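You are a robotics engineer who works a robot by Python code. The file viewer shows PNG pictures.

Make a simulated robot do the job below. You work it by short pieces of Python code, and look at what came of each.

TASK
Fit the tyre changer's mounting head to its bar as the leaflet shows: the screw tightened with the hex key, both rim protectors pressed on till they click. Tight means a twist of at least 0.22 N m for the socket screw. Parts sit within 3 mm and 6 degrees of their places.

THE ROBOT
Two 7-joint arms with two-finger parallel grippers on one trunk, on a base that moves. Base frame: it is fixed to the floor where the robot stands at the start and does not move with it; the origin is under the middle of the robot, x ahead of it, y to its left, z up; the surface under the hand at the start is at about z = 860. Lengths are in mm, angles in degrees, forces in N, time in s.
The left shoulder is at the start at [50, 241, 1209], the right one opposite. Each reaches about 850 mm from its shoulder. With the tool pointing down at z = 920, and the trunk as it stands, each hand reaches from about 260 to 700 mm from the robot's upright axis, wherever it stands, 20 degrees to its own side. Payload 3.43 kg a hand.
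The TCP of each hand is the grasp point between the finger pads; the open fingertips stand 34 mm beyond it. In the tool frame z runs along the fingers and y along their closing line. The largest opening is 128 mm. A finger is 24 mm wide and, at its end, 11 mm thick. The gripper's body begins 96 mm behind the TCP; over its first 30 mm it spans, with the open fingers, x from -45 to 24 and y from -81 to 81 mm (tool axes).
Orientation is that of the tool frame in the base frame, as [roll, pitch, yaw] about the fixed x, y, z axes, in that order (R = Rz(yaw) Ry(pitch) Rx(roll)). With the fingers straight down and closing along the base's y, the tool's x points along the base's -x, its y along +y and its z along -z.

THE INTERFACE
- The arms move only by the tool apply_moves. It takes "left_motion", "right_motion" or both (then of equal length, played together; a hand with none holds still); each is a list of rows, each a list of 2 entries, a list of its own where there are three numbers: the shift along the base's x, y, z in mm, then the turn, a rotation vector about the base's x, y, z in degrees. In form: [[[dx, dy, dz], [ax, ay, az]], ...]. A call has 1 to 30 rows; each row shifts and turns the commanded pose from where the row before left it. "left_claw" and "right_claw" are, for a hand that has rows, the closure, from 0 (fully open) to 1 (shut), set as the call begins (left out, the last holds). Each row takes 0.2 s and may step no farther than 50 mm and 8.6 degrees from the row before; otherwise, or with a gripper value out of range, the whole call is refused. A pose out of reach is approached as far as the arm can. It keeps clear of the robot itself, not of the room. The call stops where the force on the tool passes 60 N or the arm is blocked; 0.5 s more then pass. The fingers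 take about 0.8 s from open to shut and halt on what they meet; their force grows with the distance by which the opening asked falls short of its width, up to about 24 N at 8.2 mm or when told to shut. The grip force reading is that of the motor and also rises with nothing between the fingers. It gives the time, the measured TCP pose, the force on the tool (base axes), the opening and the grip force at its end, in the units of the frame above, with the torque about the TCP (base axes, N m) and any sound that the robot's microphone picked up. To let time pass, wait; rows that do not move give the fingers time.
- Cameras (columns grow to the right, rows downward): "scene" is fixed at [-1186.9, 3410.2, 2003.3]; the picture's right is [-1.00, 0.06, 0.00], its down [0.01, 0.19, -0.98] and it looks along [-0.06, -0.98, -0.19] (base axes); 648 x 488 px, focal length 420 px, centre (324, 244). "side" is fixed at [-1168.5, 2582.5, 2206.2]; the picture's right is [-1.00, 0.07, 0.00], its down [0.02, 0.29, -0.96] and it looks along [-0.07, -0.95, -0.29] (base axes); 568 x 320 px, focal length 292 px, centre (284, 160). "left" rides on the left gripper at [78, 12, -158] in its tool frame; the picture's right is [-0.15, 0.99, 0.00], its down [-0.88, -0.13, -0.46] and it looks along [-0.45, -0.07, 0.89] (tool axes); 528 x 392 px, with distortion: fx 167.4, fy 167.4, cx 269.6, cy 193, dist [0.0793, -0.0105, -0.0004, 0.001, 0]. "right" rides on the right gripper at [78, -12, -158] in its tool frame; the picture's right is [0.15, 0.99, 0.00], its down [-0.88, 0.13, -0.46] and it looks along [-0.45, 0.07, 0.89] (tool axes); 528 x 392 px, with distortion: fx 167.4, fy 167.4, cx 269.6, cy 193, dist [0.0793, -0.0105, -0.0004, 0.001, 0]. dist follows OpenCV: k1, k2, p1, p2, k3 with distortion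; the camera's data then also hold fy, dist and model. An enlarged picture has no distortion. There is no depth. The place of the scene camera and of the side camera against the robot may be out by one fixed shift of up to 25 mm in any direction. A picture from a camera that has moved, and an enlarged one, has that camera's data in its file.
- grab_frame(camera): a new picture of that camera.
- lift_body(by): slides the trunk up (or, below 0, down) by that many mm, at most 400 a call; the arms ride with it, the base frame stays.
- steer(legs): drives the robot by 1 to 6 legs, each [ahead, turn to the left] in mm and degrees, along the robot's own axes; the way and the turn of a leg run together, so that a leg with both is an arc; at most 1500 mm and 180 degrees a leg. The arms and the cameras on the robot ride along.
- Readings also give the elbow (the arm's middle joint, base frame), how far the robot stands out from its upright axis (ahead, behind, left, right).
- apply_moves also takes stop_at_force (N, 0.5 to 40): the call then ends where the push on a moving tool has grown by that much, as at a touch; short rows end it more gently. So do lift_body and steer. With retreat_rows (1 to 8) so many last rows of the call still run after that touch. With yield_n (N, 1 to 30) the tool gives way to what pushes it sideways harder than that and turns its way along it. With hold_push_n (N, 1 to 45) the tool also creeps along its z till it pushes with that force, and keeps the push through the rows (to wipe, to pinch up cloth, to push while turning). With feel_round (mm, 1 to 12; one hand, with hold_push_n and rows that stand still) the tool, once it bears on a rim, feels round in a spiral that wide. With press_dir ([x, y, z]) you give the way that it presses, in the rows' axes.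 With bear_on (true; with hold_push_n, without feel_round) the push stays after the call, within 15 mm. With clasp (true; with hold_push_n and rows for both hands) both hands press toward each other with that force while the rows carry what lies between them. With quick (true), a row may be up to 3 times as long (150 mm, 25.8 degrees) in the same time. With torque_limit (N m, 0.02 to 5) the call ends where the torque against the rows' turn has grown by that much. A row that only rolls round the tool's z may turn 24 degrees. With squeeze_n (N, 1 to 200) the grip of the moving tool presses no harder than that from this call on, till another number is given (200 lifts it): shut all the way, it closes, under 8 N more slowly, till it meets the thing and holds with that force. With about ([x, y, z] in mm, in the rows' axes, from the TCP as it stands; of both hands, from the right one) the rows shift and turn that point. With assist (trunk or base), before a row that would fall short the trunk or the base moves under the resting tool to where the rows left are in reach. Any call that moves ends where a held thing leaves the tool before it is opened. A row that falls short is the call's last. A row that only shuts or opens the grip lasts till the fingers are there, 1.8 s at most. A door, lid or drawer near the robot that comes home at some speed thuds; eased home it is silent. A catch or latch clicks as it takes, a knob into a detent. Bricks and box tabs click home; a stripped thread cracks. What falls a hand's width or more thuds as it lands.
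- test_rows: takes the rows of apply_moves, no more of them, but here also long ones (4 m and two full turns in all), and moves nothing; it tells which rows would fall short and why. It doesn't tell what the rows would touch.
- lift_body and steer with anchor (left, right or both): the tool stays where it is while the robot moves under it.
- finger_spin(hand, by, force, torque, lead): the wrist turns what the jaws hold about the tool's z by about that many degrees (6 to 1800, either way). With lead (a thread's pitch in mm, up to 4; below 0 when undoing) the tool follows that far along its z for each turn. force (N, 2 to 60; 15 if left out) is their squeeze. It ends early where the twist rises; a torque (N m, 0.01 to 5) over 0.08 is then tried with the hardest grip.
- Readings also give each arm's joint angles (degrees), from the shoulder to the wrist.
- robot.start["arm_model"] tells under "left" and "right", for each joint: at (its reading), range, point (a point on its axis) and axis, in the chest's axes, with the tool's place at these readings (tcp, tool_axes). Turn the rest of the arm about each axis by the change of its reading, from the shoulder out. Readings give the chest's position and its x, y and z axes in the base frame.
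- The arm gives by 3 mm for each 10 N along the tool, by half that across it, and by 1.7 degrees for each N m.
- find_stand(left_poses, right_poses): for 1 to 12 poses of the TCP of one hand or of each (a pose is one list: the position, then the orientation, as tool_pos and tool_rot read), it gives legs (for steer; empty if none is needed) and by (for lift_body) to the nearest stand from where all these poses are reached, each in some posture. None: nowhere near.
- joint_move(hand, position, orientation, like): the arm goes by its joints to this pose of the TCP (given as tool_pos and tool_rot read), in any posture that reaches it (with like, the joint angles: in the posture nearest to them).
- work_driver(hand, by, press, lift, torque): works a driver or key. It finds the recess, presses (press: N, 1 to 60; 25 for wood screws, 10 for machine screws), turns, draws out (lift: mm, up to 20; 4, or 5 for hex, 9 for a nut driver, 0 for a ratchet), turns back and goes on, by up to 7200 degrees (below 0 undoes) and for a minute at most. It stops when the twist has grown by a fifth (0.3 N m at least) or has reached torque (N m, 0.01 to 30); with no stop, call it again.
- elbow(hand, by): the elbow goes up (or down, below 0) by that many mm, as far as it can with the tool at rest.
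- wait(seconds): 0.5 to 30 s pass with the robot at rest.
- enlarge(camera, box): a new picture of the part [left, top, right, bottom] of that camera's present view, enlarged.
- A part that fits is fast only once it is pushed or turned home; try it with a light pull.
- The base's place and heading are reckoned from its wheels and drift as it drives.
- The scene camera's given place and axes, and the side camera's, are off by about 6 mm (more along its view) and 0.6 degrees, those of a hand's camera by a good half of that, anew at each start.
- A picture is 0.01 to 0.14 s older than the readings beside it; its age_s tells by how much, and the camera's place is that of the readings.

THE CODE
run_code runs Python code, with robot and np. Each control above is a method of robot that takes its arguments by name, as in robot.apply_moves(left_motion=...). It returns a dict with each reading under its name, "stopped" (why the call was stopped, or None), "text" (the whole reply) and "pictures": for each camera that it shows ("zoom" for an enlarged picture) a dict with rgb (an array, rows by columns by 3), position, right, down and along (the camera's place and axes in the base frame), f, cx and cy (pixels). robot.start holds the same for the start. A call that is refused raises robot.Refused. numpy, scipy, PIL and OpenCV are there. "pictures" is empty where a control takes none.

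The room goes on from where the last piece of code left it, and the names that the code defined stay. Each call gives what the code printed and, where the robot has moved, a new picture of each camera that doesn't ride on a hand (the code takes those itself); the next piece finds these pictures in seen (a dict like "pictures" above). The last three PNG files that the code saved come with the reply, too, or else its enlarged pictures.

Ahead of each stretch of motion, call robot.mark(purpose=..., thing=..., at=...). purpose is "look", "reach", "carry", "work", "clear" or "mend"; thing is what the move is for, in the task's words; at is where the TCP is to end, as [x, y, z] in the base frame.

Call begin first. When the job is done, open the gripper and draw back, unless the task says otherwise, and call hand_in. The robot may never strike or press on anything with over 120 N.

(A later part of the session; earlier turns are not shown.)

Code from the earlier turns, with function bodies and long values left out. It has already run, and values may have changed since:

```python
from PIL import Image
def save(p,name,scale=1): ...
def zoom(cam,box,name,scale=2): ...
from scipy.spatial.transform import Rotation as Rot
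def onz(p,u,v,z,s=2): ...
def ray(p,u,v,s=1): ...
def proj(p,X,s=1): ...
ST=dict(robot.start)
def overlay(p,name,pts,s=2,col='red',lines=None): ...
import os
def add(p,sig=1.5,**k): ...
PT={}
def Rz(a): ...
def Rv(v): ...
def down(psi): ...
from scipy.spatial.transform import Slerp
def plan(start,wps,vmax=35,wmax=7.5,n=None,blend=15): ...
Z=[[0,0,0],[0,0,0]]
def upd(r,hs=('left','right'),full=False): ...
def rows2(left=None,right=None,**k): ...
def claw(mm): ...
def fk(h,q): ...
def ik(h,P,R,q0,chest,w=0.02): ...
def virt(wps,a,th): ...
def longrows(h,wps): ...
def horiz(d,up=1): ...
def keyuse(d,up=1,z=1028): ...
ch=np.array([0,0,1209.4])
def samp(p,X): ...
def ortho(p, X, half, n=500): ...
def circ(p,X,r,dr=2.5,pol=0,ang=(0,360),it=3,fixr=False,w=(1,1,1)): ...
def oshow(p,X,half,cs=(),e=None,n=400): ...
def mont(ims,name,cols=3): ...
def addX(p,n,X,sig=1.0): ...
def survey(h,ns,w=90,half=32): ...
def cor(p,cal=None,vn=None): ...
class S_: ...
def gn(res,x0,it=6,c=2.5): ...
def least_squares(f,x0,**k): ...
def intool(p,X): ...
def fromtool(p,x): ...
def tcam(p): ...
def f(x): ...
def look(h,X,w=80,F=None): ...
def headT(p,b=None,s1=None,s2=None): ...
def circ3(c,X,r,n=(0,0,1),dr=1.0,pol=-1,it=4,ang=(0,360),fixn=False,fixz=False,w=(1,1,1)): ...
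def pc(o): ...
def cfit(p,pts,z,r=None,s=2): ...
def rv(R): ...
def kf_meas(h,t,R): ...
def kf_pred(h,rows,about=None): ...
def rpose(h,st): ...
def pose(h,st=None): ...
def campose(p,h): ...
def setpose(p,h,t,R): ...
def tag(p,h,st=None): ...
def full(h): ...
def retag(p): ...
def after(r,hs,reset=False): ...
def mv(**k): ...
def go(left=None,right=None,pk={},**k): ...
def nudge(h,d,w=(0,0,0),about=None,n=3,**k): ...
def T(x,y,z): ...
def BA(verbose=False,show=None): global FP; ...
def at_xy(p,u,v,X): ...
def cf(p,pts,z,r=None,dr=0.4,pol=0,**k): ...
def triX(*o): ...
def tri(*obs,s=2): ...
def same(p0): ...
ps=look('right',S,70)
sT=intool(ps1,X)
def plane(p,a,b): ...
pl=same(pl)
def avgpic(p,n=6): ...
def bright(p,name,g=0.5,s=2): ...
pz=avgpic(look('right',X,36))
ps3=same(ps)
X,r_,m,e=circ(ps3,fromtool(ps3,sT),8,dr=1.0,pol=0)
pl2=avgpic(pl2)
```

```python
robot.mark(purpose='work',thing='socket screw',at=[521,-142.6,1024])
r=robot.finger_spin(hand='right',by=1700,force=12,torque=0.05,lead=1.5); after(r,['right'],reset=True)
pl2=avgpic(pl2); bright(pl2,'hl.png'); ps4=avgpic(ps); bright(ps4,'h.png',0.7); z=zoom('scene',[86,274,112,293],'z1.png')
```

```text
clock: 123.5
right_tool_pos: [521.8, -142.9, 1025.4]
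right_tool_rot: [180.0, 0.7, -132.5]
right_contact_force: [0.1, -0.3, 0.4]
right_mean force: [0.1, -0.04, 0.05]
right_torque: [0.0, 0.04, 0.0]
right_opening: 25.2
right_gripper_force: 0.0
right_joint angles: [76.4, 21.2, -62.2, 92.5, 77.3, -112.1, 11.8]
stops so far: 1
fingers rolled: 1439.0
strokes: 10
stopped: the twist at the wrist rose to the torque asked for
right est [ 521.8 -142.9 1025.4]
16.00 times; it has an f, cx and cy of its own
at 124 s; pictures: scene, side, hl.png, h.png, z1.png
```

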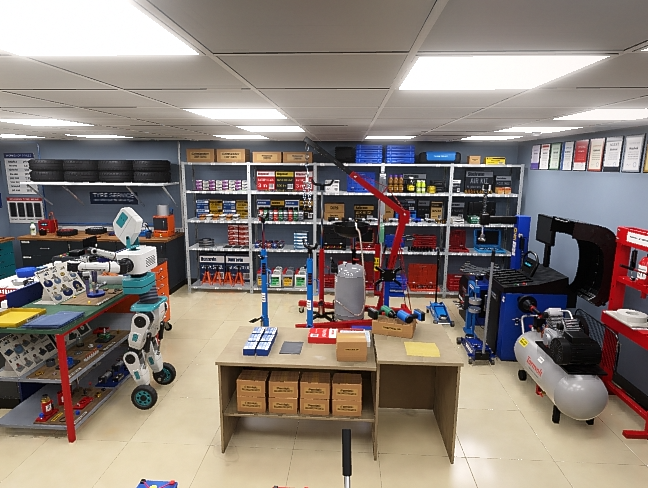

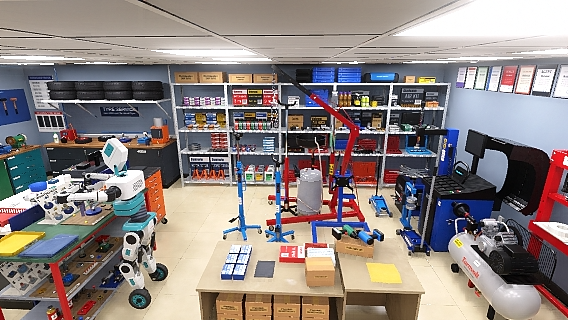

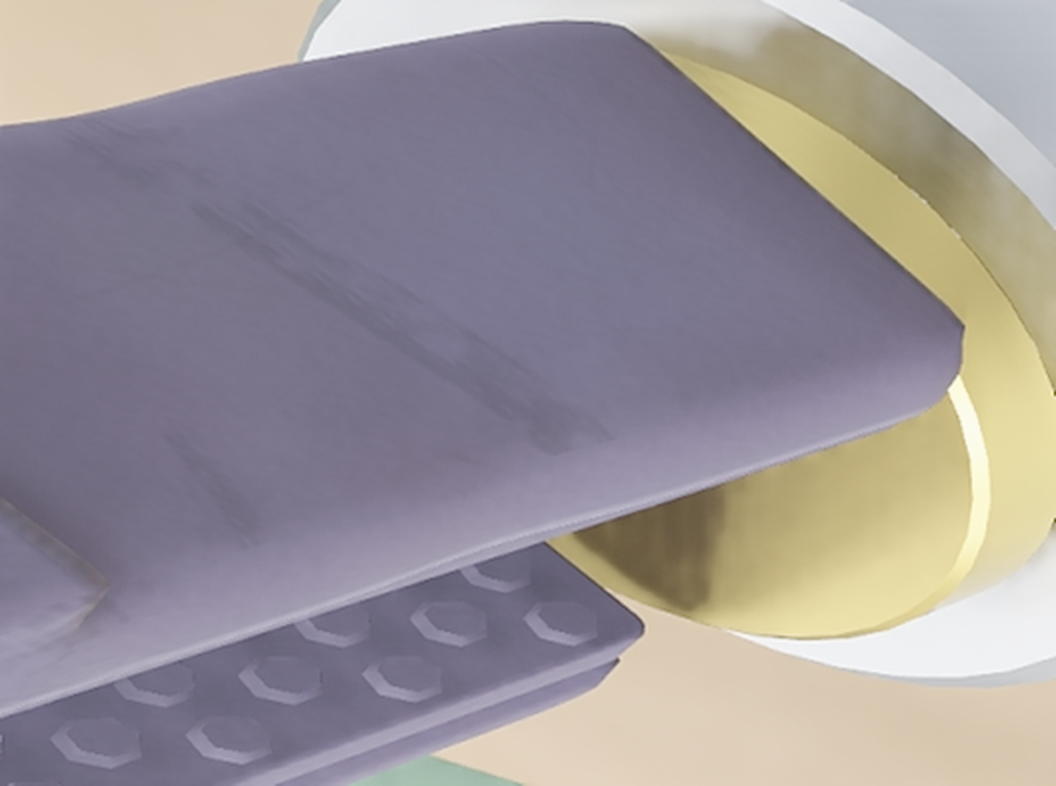

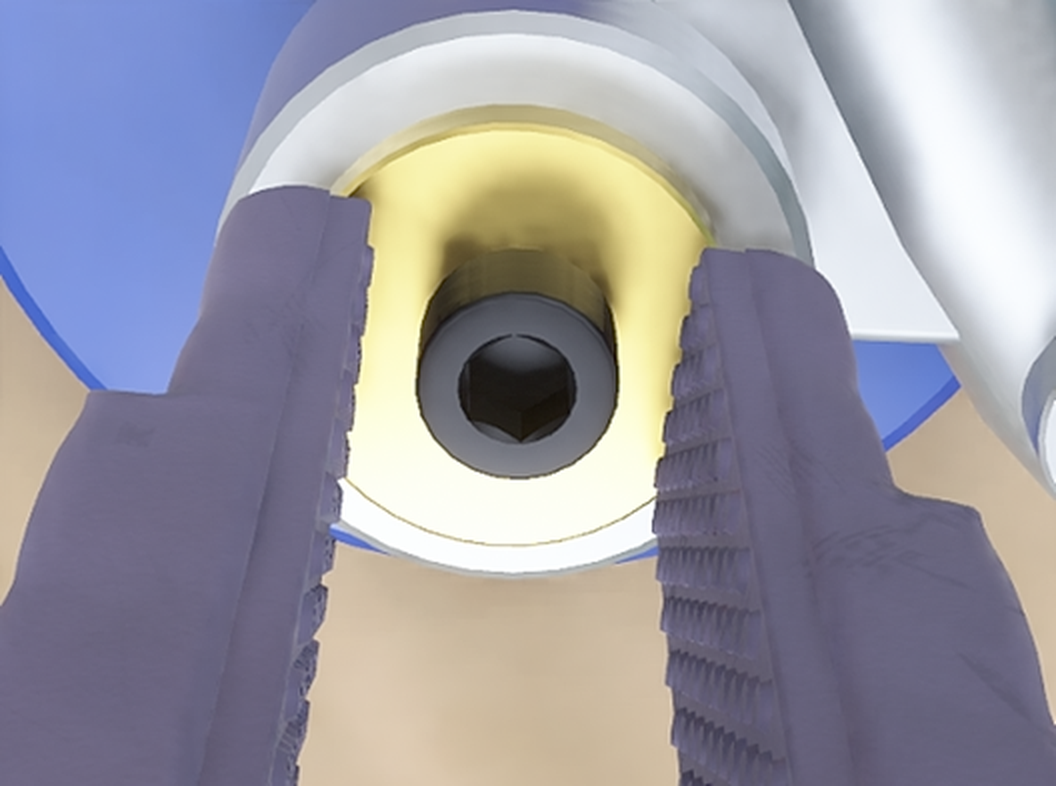

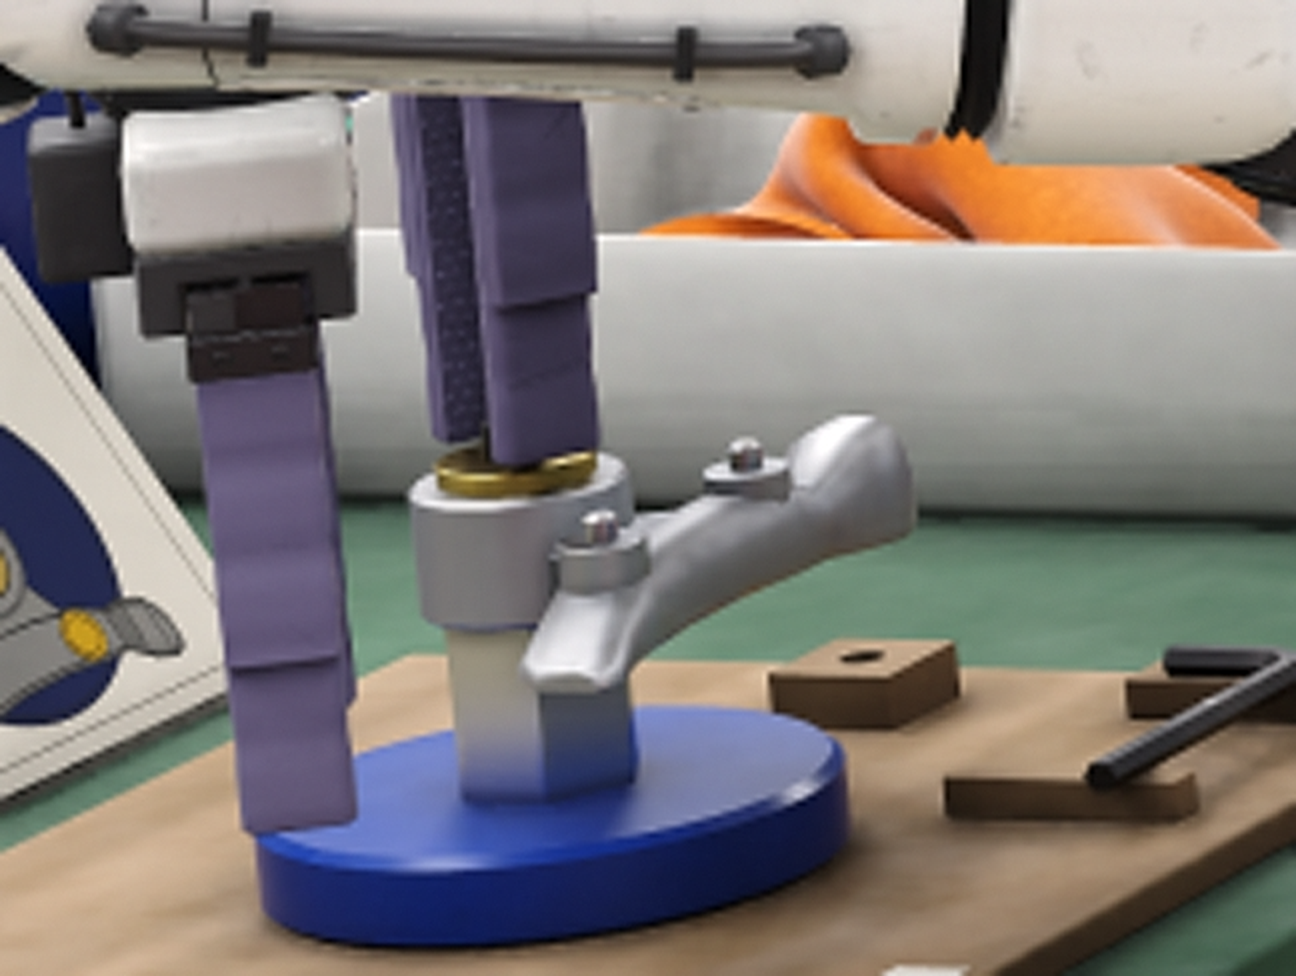

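```python
t,R=pose('right'); X=t+[0,0,-27]
pz=avgpic(look('right',X,60),10)
C,r0,_=cfit(ps4,[(458,388),(516,333),(578,388),(520,443)],998); o=circ3(pz,C,r0,dr=0.4,fixz=True,pol=1); pc(o); SC=o[0]
im=ortho(pz,SC,6,720); im=Image.fromarray((255*(np.asarray(im)/255.)**0.45*1.5).clip(0,255).astype(np.uint8)); im.save('o.png')
PT['pad1']=np.array([474,-167.8,975.6]); PT['pad2']=np.array([481.5,-100.4,975.6])
V10=survey('right',['pad1','pad2'],w=90)
pk=look('right',[400,-235,890],230); save(pk,'k.png',2); os.remove('f.png')
```

```text
[ 522.24 -143.    998.  ] tilt [-0.25 -0.44] r 4.72 m 0.012
right pad1 [ 475.2  -166.62  975.6 ] 10.08 0.04
right pad2 [482.85 -99.26 975.6 ] 10.04 0.02
at 124 s; pictures: o.png, m.png, k.png
```

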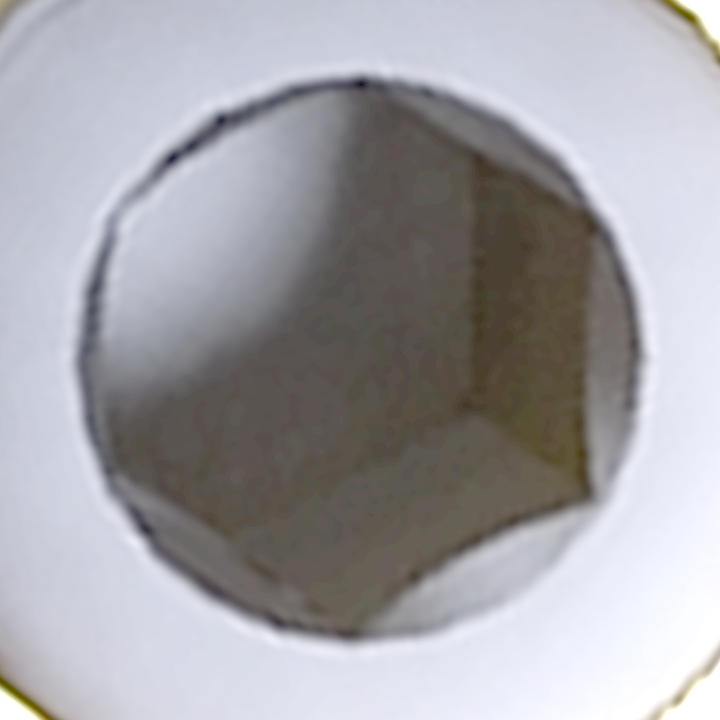

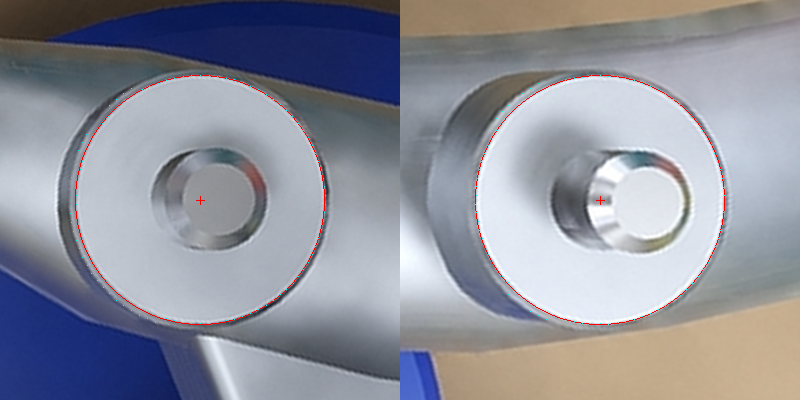

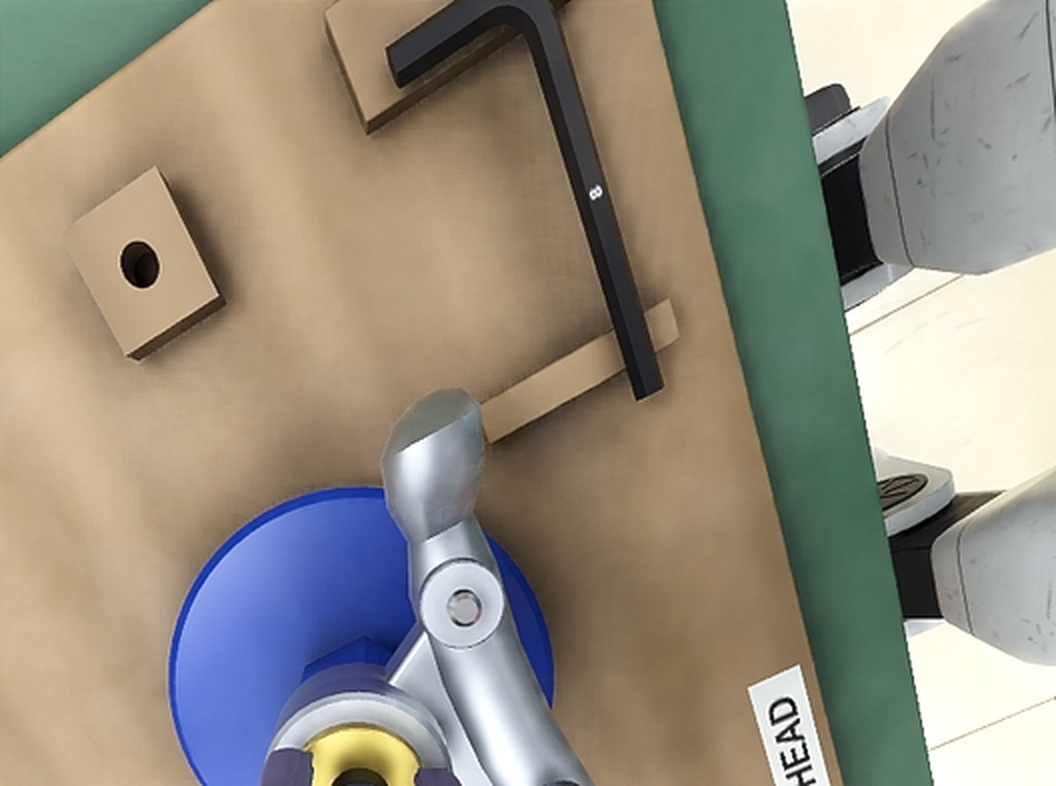

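```python
add(pk,1.5,eight=(596,192),r3=(364,122),s1=(668,298))
PT['sock']=SC.copy(); addX(pz,'sock',SC,1.5)
for n,m in (('pad1','pad1b'),('pad2','pad2b')): PT[m]=V10[n][1].copy(); addX(V10[n][0],m,V10[n][1],1.5)
K8=PT['eight']
def keyuse(d,z=1028,L=50):
    R=horiz(d,1); return (np.array([522,-143,z])-R@np.array([L,0,22]),R)
t,R=pose('right')
w=[(t+[0,0,22],R),((410,-212,1035),down(75)),((K8[0],K8[1],990),down(82.7)),((K8[0],K8[1],942),down(82.7))]
w2=w+[((K8[0],K8[1],911),down(82.7)),((K8[0],K8[1],1040),down(82.7)),keyuse(89.5,1060),keyuse(89.5),keyuse(70),keyuse(50)]
tr=robot.test_rows(right_motion=longrows('right',w2))['text']; print(tr)
print(ST['right_elbow'])
```

```text
every row is in reach
[363.0, -374.0, 1147.7]
at 124 s; pictures: scene, side
```

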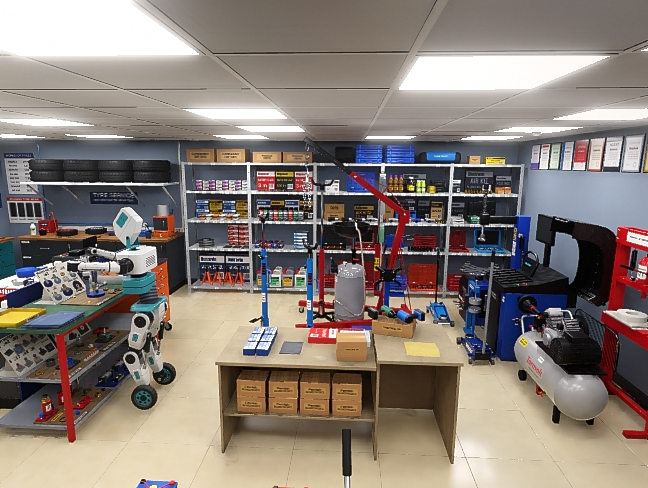

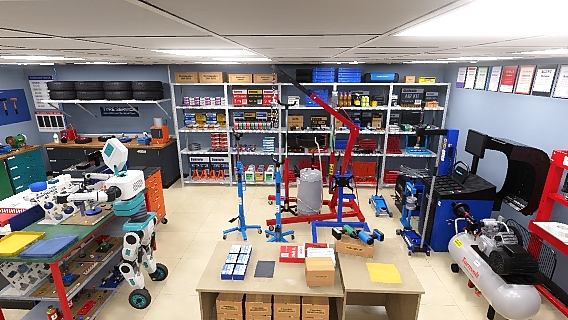

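```python
robot.mark(purpose='reach',thing='hex key',at=[K8[0],K8[1],911])
r=go(right=w,pk=dict(vmax=30,blend=9))
pk=avgpic(look('right',K8+[10,-5,0],190),3); save(pk,'k.png',2)
ortho(pk,np.array([400,-230,892.8]),70,980).save('o.png')
pl3=avgpic(look('left',SC,90),8); bright(pl3,'hl.png')
```

```text
clock: 126.1
right_tool_pos: [383.9, -227.2, 940.1]
right_tool_rot: [179.8, -0.1, -97.4]
right_contact_force: [-0.1, 0.1, 0.2]
right_torque: [0.01, -0.02, -0.03]
right_opening: 25.2
right_gripper_force: 0.0
right_joint angles: [76.1, 51.6, -81.6, 128.2, 81.8, -93.5, -13.3]
right joints allow a turn about the tool's z of: [190.0, -160.0]
stops so far: 1
right est [ 384.7  -226.38  940.98]
at 126 s; pictures: scene, side, k.png, o.png, hl.png
```

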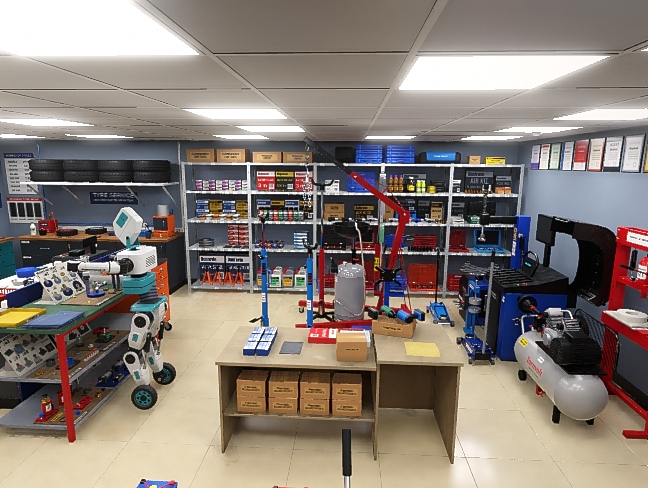

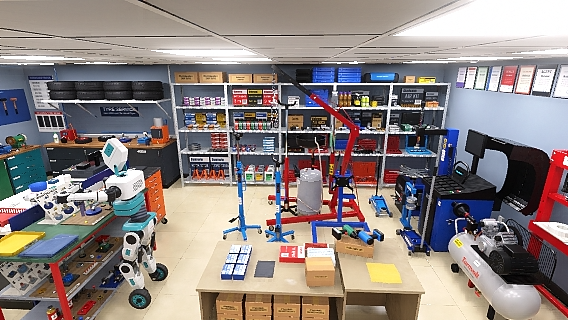

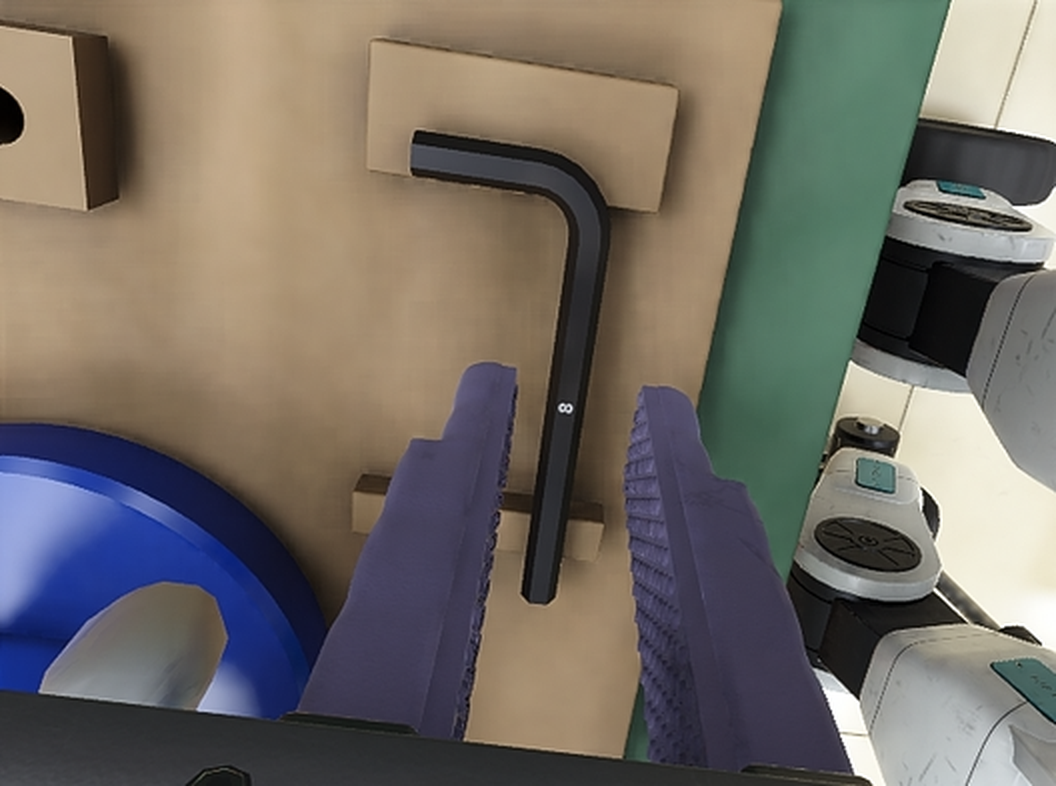

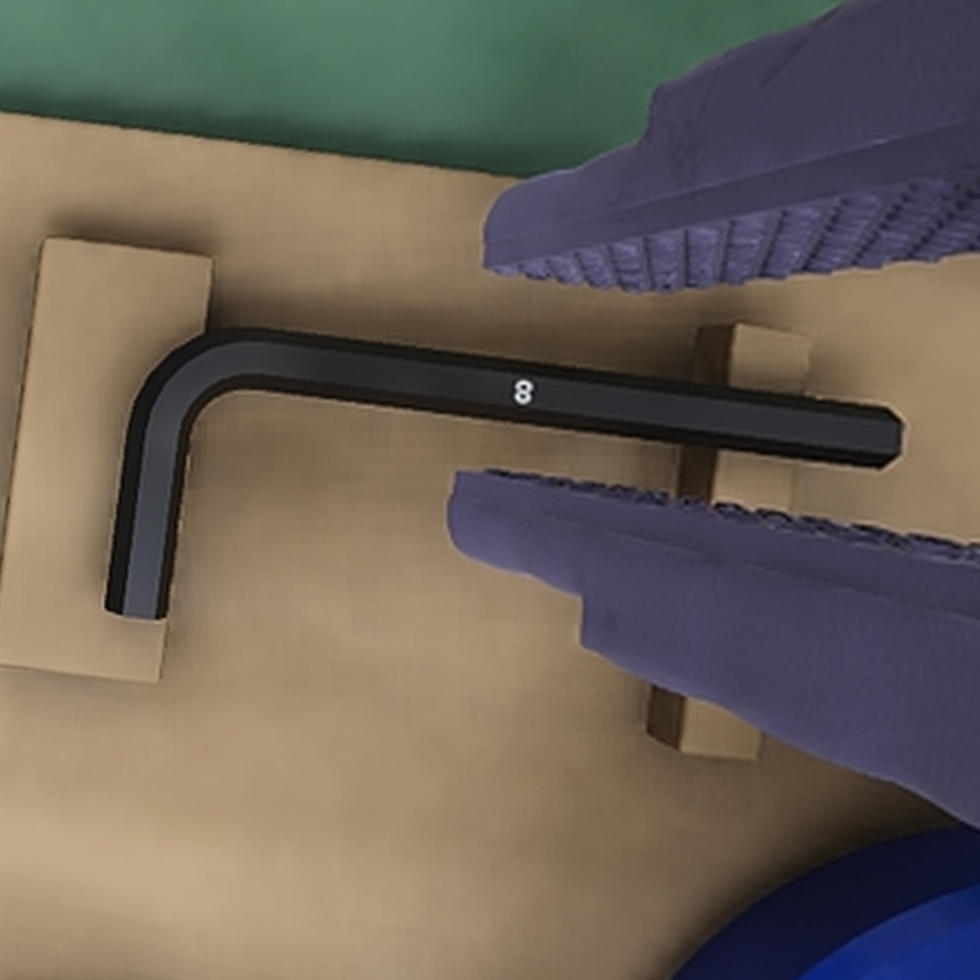

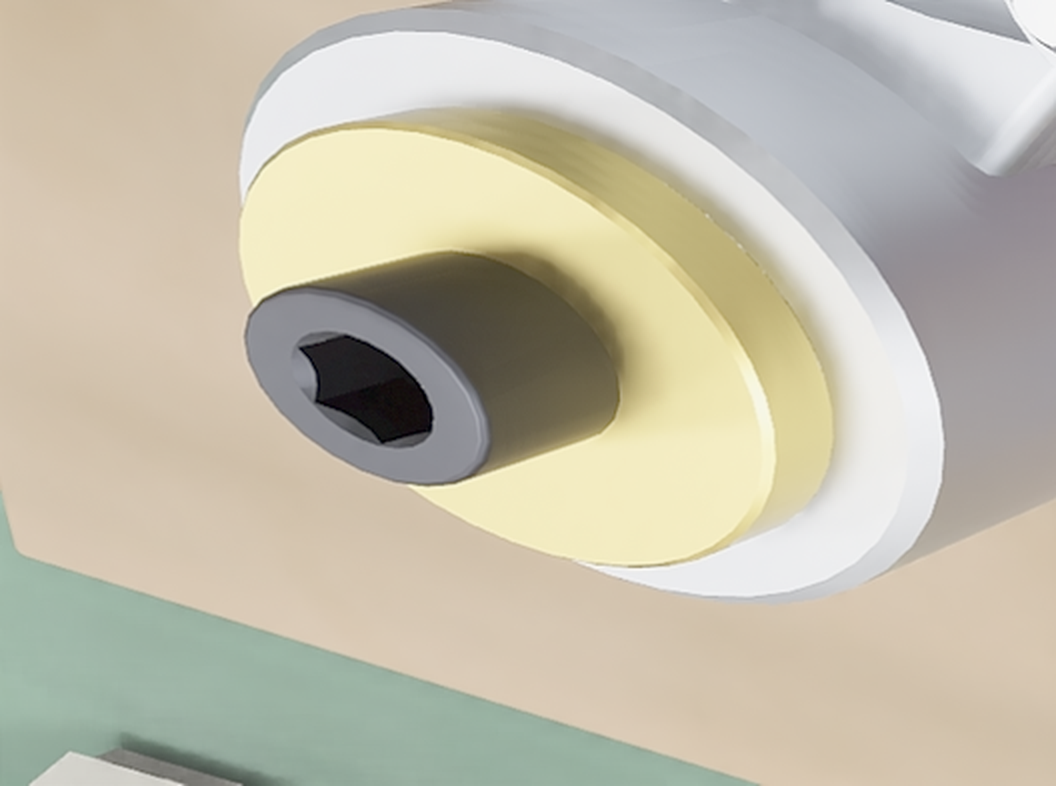

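```python
add(pk,1.5,eight=(565,408),r1=(679,88),r2=(658,212),r3=(367,170))
C,r0,_=cfit(pl3,[(292,362),(330,332),(405,365),(433,420),(400,448),(325,420)],998); o=circ(pl3,C,r0,dr=0.3,pol=1,it=1); print(o[:3]); addX(pl3,'sock',o[0],2); SCl=o[0]
r=go(right=[((385.9,-225.1,911),down(82.9))],pk=dict(vmax=14))
r=mv(right_motion=[Z],right_claw=1.0,squeeze_n=200)
pk1=avgpic(look('right',K8+[12,-15,0],170),3); bright(pk1,'k.png',0.7); KP=pose('right')
im=ortho(pk1,np.array([400,-230,892.8]),70,980).save('o.png')
```

```text
(array([ 521.27069304, -142.43062677,  998.        ]), np.float64(4.7181736340406), np.float64(0.015456449303105302))
clock: 127.5
right_tool_pos: [387.9, -225.7, 912.8]
right_tool_rot: [179.9, -0.1, -97.4]
right_contact_force: [-0.4, 0.1, 0.3]
right_torque: [-0.01, -0.02, 0.01]
right_opening: 25.2
right_gripper_force: 0.0
right_joint angles: [72.9, 50.8, -83.7, 126.5, 77.3, -90.9, -14.0]
right joints allow a turn about the tool's z of: [190.0, -160.0]
stops so far: 1
right est [ 386.45 -225.27  911.5 ]
clock: 128.0
right_tool_pos: [387.9, -225.7, 912.6]
right_tool_rot: [179.8, -0.1, -96.9]
right_contact_force: [0.3, 1.7, -0.4]
right_mean force: [-0.26, 0.06, -0.7]
right_torque: [-0.03, -0.02, -0.01]
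right_opening: 7.8
right_gripper_force: 23.5
right_joint angles: [72.9, 50.8, -83.7, 126.5, 77.3, -90.9, -14.5]
right joints allow a turn about the tool's z of: [190.0, -160.0]
stops so far: 1
right est [ 386.45 -225.27  911.5 ]
at 128 s; pictures: scene, side, k.png, o.png
```

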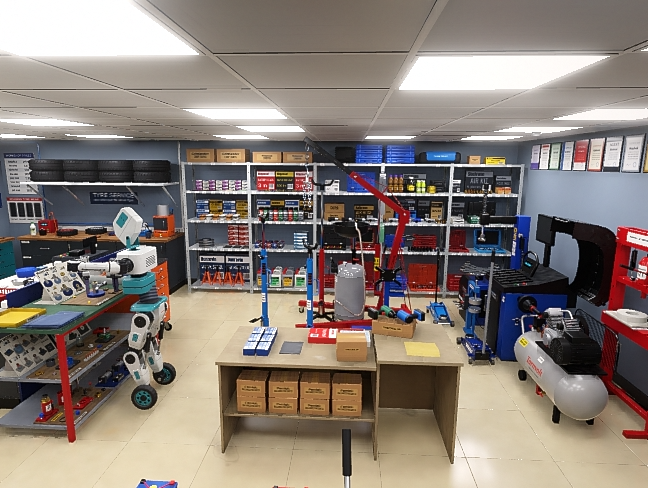

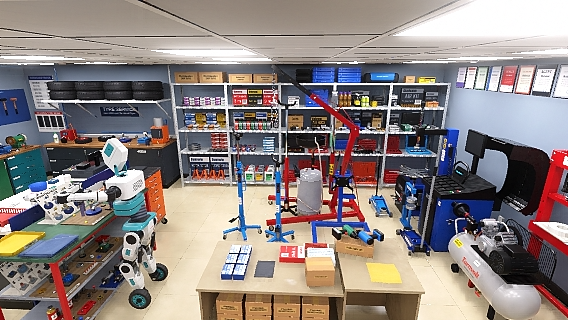

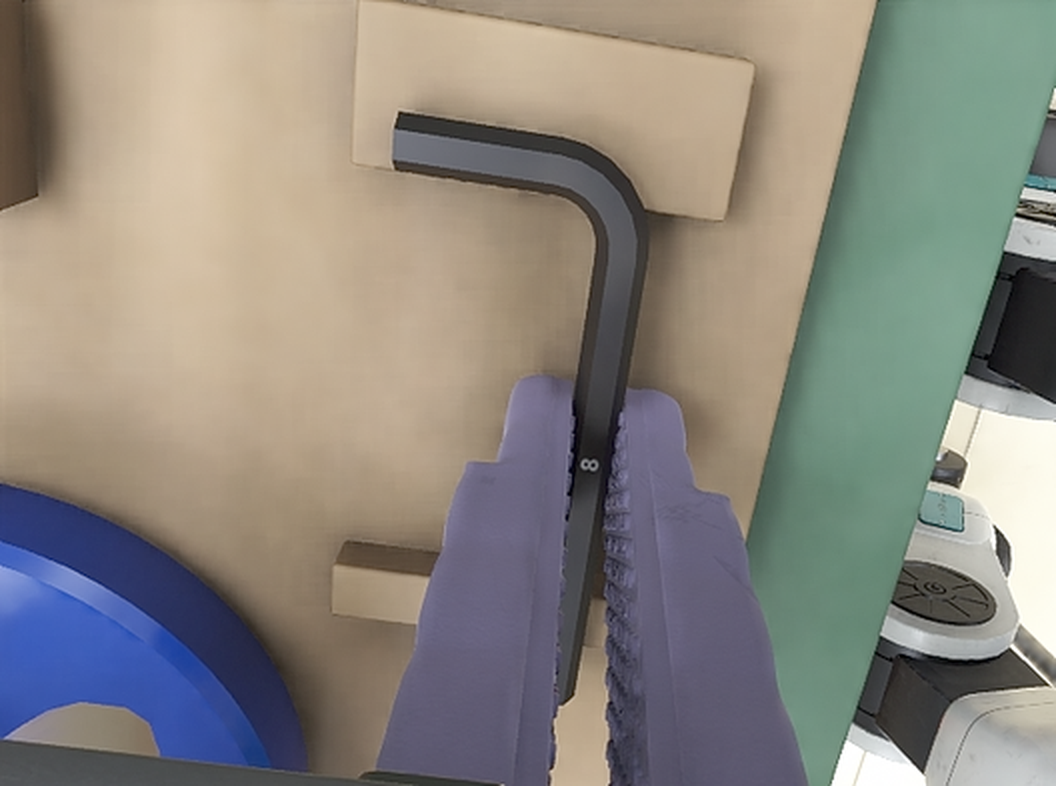

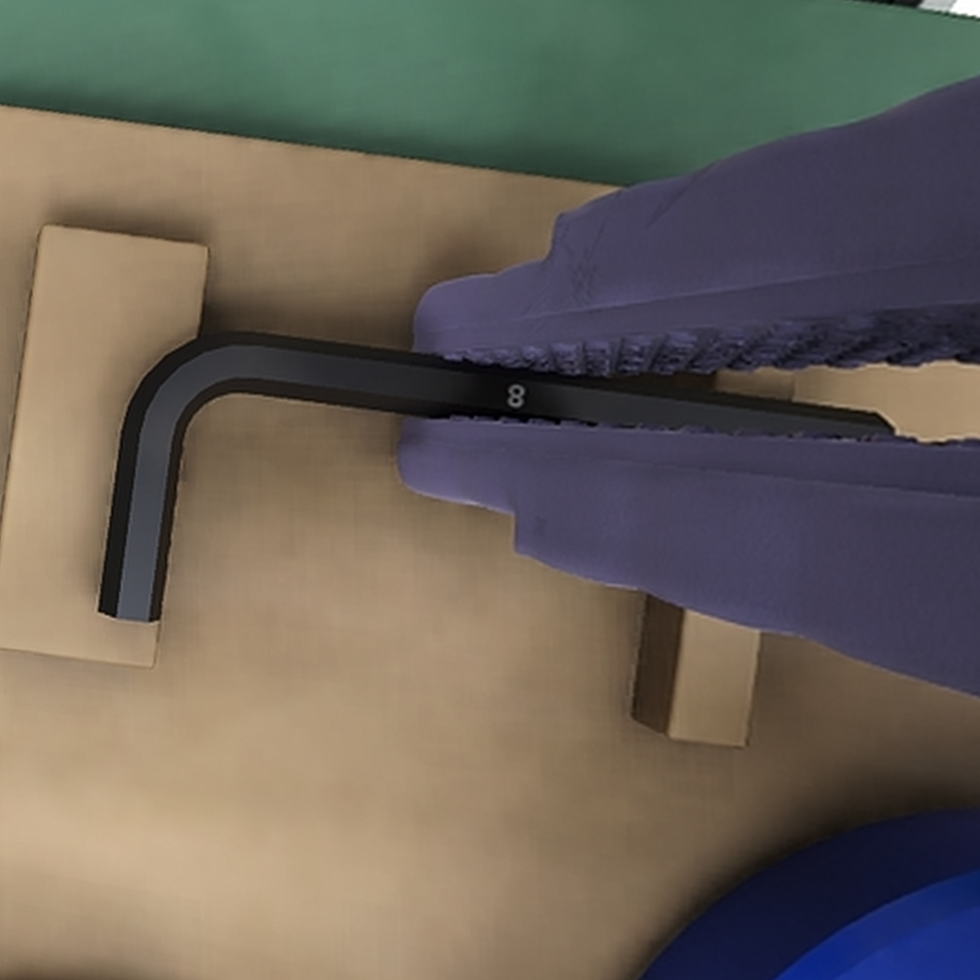

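```python
kT=intool(pk1,[418.6,-280.7,888.8]); print(kT)
SOCK=np.array([521.8,-142.8,998.0])
def kpose(d,h): R=horiz(d,1); return (SOCK+[0,0,h]-R@kT,R)
t,R=pose('right'); Pe,Re=kpose(89.5,28)
sl=Slerp([0,1],Rot.from_matrix([R,Re]))
wk=[(t+[0,0,70],R),(t+[10,0,150],sl(0.12).as_matrix()),((480,-200,1095),sl(0.55).as_matrix()),(Pe,Re)]
a=rows2(right=wk,vmax=30,wmax=7.8,blend=12); print(len(a['right_motion']))
P,Q=t.copy(),R.copy(); qq=np.array(ST['right_joint angles'])
for d,w_ in a['right_motion']:
    P=P+d; Q=Rv(w_)@Q; qq,e,el=ik('right',Rz(6.4)@(P-[60.9,-2.5,0]),Rz(6.4)@Q,qq,ch)
    print(P.round(),'tip',(P+Q@kT).round(),'end',(P+Q@[-55,0,22]).round(),'body',min([P+Q@[x,y,-96] for x in(-45,24) for y in (-81,81)],key=lambda v:v[2]).round(),'elbow',(Rz(-6.4)@el+[60.9,-2.5,0]).round(),qq.round())
print(robot.test_rows(**a)['text'])
```

```text
[ 51.4864353  -38.85770641  23.0640428 ]
21
[ 386. -225.  920.] tip [ 419. -281.  897.] end [ 393. -170.  898.] body [ 472. -190. 1016.] elbow [ 260. -497. 1153.] [ 74.  51. -83. 127.  78. -92. -14.]
[ 386. -225.  940.] tip [ 419. -281.  917.] end [ 393. -170.  918.] body [ 472. -190. 1036.] elbow [ 262. -498. 1161.] [ 76.  51. -81. 128.  82. -94. -14.]
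[ 387. -225.  969.] tip [ 419. -281.  946.] end [ 393. -170.  947.] body [ 473. -190. 1065.] elbow [ 265. -498. 1173.] [ 79.  51. -79. 128.  86. -96. -13.]
[ 388. -225.  998.] tip [ 419. -281.  972.] end [ 396. -170.  977.] body [ 467. -263. 1090.] elbow [ 265. -499. 1185.] [ 82.  51. -76. 126.  93. -98. -13.]
[ 392. -225. 1026.] tip [ 418. -281.  996.] end [ 401. -169. 1008.] body [ 473. -272. 1113.] elbow [ 264. -500. 1194.] [  84.   52.  -73.  122.  100. -100.  -13.]
[ 396. -225. 1053.] tip [ 418. -280. 1019.] end [ 407. -168. 1037.] body [ 479. -280. 1133.] elbow [ 265. -500. 1202.] [  86.   51.  -70.  118.  106. -101.  -13.]
[ 406. -222. 1065.] tip [ 422. -276. 1026.] end [ 420. -166. 1053.] body [ 489. -289. 1135.] elbow [ 266. -499. 1201.] [  86.   51.  -69.  113.  110. -101.  -13.]
[ 418. -218. 1070.] tip [ 427. -270. 1026.] end [ 436. -162. 1062.] body [ 501. -297. 1129.] elbow [ 268. -498. 1197.] [  85.   51.  -68.  107.  114. -100.  -13.]
[ 431. -215. 1075.] tip [ 433. -263. 1026.] end [ 451. -160. 1070.] body [ 511. -303. 1121.] elbow [ 270. -495. 1192.] [  83.   50.  -68.  101.  117. -100.  -13.]
[ 443. -211. 1080.] tip [ 438. -255. 1028.] end [ 468. -157. 1078.] body [ 520. -308. 1113.] elbow [ 273. -493. 1187.] [ 82.  49. -67.  96. 121. -99. -12.]
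[ 455. -207. 1085.] tip [ 444. -246. 1030.] end [ 484. -155. 1085.] body [ 527. -312. 1104.] elbow [ 276. -490. 1181.] [ 81.  48. -66.  91. 125. -98. -11.]
[ 468. -204. 1090.] tip [ 450. -237. 1033.] end [ 500. -154. 1092.] body [ 532. -314. 1096.] elbow [ 278. -487. 1175.] [ 79.  48. -66.  87. 128. -97. -10.]
[ 480. -200. 1093.] tip [ 456. -226. 1035.] end [ 516. -153. 1097.] body [ 537. -314. 1085.] elbow [ 280. -485. 1168.] [ 77.  47. -65.  83. 132. -95.  -9.]
[ 494. -195. 1091.] tip [ 463. -215. 1032.] end [ 533. -151. 1095.] body [ 540. -312. 1069.] elbow [ 282. -482. 1158.] [ 75.  46. -65.  79. 135. -93.  -8.]
[ 507. -190. 1086.] tip [ 471. -203. 1029.] end [ 549. -149. 1091.] body [ 543. -308. 1053.] elbow [ 282. -478. 1147.] [ 72.  45. -64.  76. 138. -91.  -7.]
[ 520. -185. 1082.] tip [ 480. -191. 1027.] end [ 566. -148. 1087.] body [ 545. -302. 1036.] elbow [ 283. -474. 1135.] [ 69.  44. -63.  73. 142. -88.  -6.]
[ 533. -181. 1078.] tip [ 489. -179. 1025.] end [ 582. -147. 1082.] body [ 546. -295. 1021.] elbow [ 282. -471. 1123.] [ 66.  43. -62.  71. 145. -86.  -5.]
[ 547. -176. 1073.] tip [ 499. -167. 1025.] end [ 598. -146. 1077.] body [ 547. -285. 1008.] elbow [ 281. -467. 1111.] [ 64.  42. -62.  69. 148. -83.  -4.]
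[ 560. -171. 1069.] tip [ 510. -155. 1025.] end [ 613. -146. 1071.] body [ 548. -275.  995.] elbow [ 279. -462. 1098.] [ 61.  41. -60.  68. 152. -79.  -3.]
[ 569. -168. 1066.] tip [ 518. -146. 1026.] end [ 624. -145. 1067.] body [ 548. -266.  987.] elbow [ 277. -459. 1089.] [ 58.  41. -60.  67. 154. -77.  -3.]
[ 573. -166. 1065.] tip [ 522. -143. 1026.] end [ 628. -145. 1065.] body [ 548. -262.  984.] elbow [ 276. -457. 1085.] [ 58.  40. -59.  67. 155. -75.  -2.]
every row is in reach
at 128 s; pictures: scene, side
```

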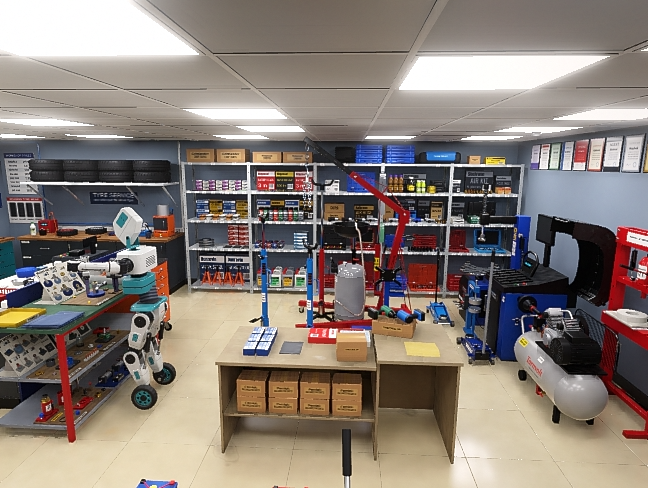

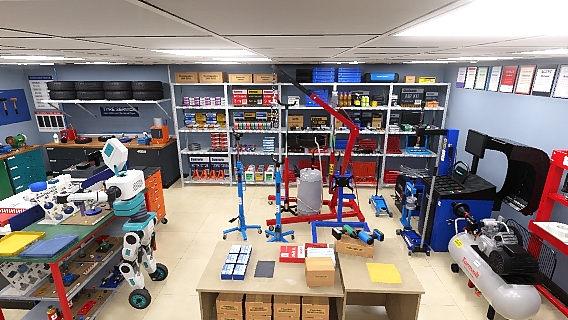

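```python
Pe,Re=kpose(89.5,18); wk[-1]=(Pe,Re)
robot.mark(purpose='carry',thing='hex key',at=kpose(89.5,-5)[0].round(1).tolist())
r=go(right=wk,pk=dict(vmax=30,wmax=7.8,blend=12)); print(r['right_elbow'],r['chest position'])
pk2=avgpic(pk1,3); 
pkr=avgpic(look('right',SOCK+[8,0,24],130),5); bright(pkr,'k.png',0.6)
pkl=avgpic(look('left',SOCK+[0,0,14],130),5); bright(pkl,'hl.png',0.6); z=zoom('scene',[75,268,120,302],'z1.png')
```

```text
clock: 132.7
right_tool_pos: [574.1, -165.8, 1054.6]
right_tool_rot: [89.9, 0.0, 179.6]
right_contact_force: [0.4, 0.0, -0.1]
right_torque: [-0.01, 0.03, 0.01]
right_opening: 7.8
right_gripper_force: 23.9
right_joint angles: [51.3, 36.5, -47.6, 65.9, 145.8, -78.4, 1.3]
right joints allow a turn about the tool's z of: [180.0, -180.0]
stops so far: 1
right est [ 573.81 -165.95 1054.67]
[274.2, -445.8, 1053.7] [61.7, -2.6, 1207.5]
14.35 times; it has an f, cx and cy of its own
at 133 s; pictures: scene, side, k.png, hl.png, z1.png
```

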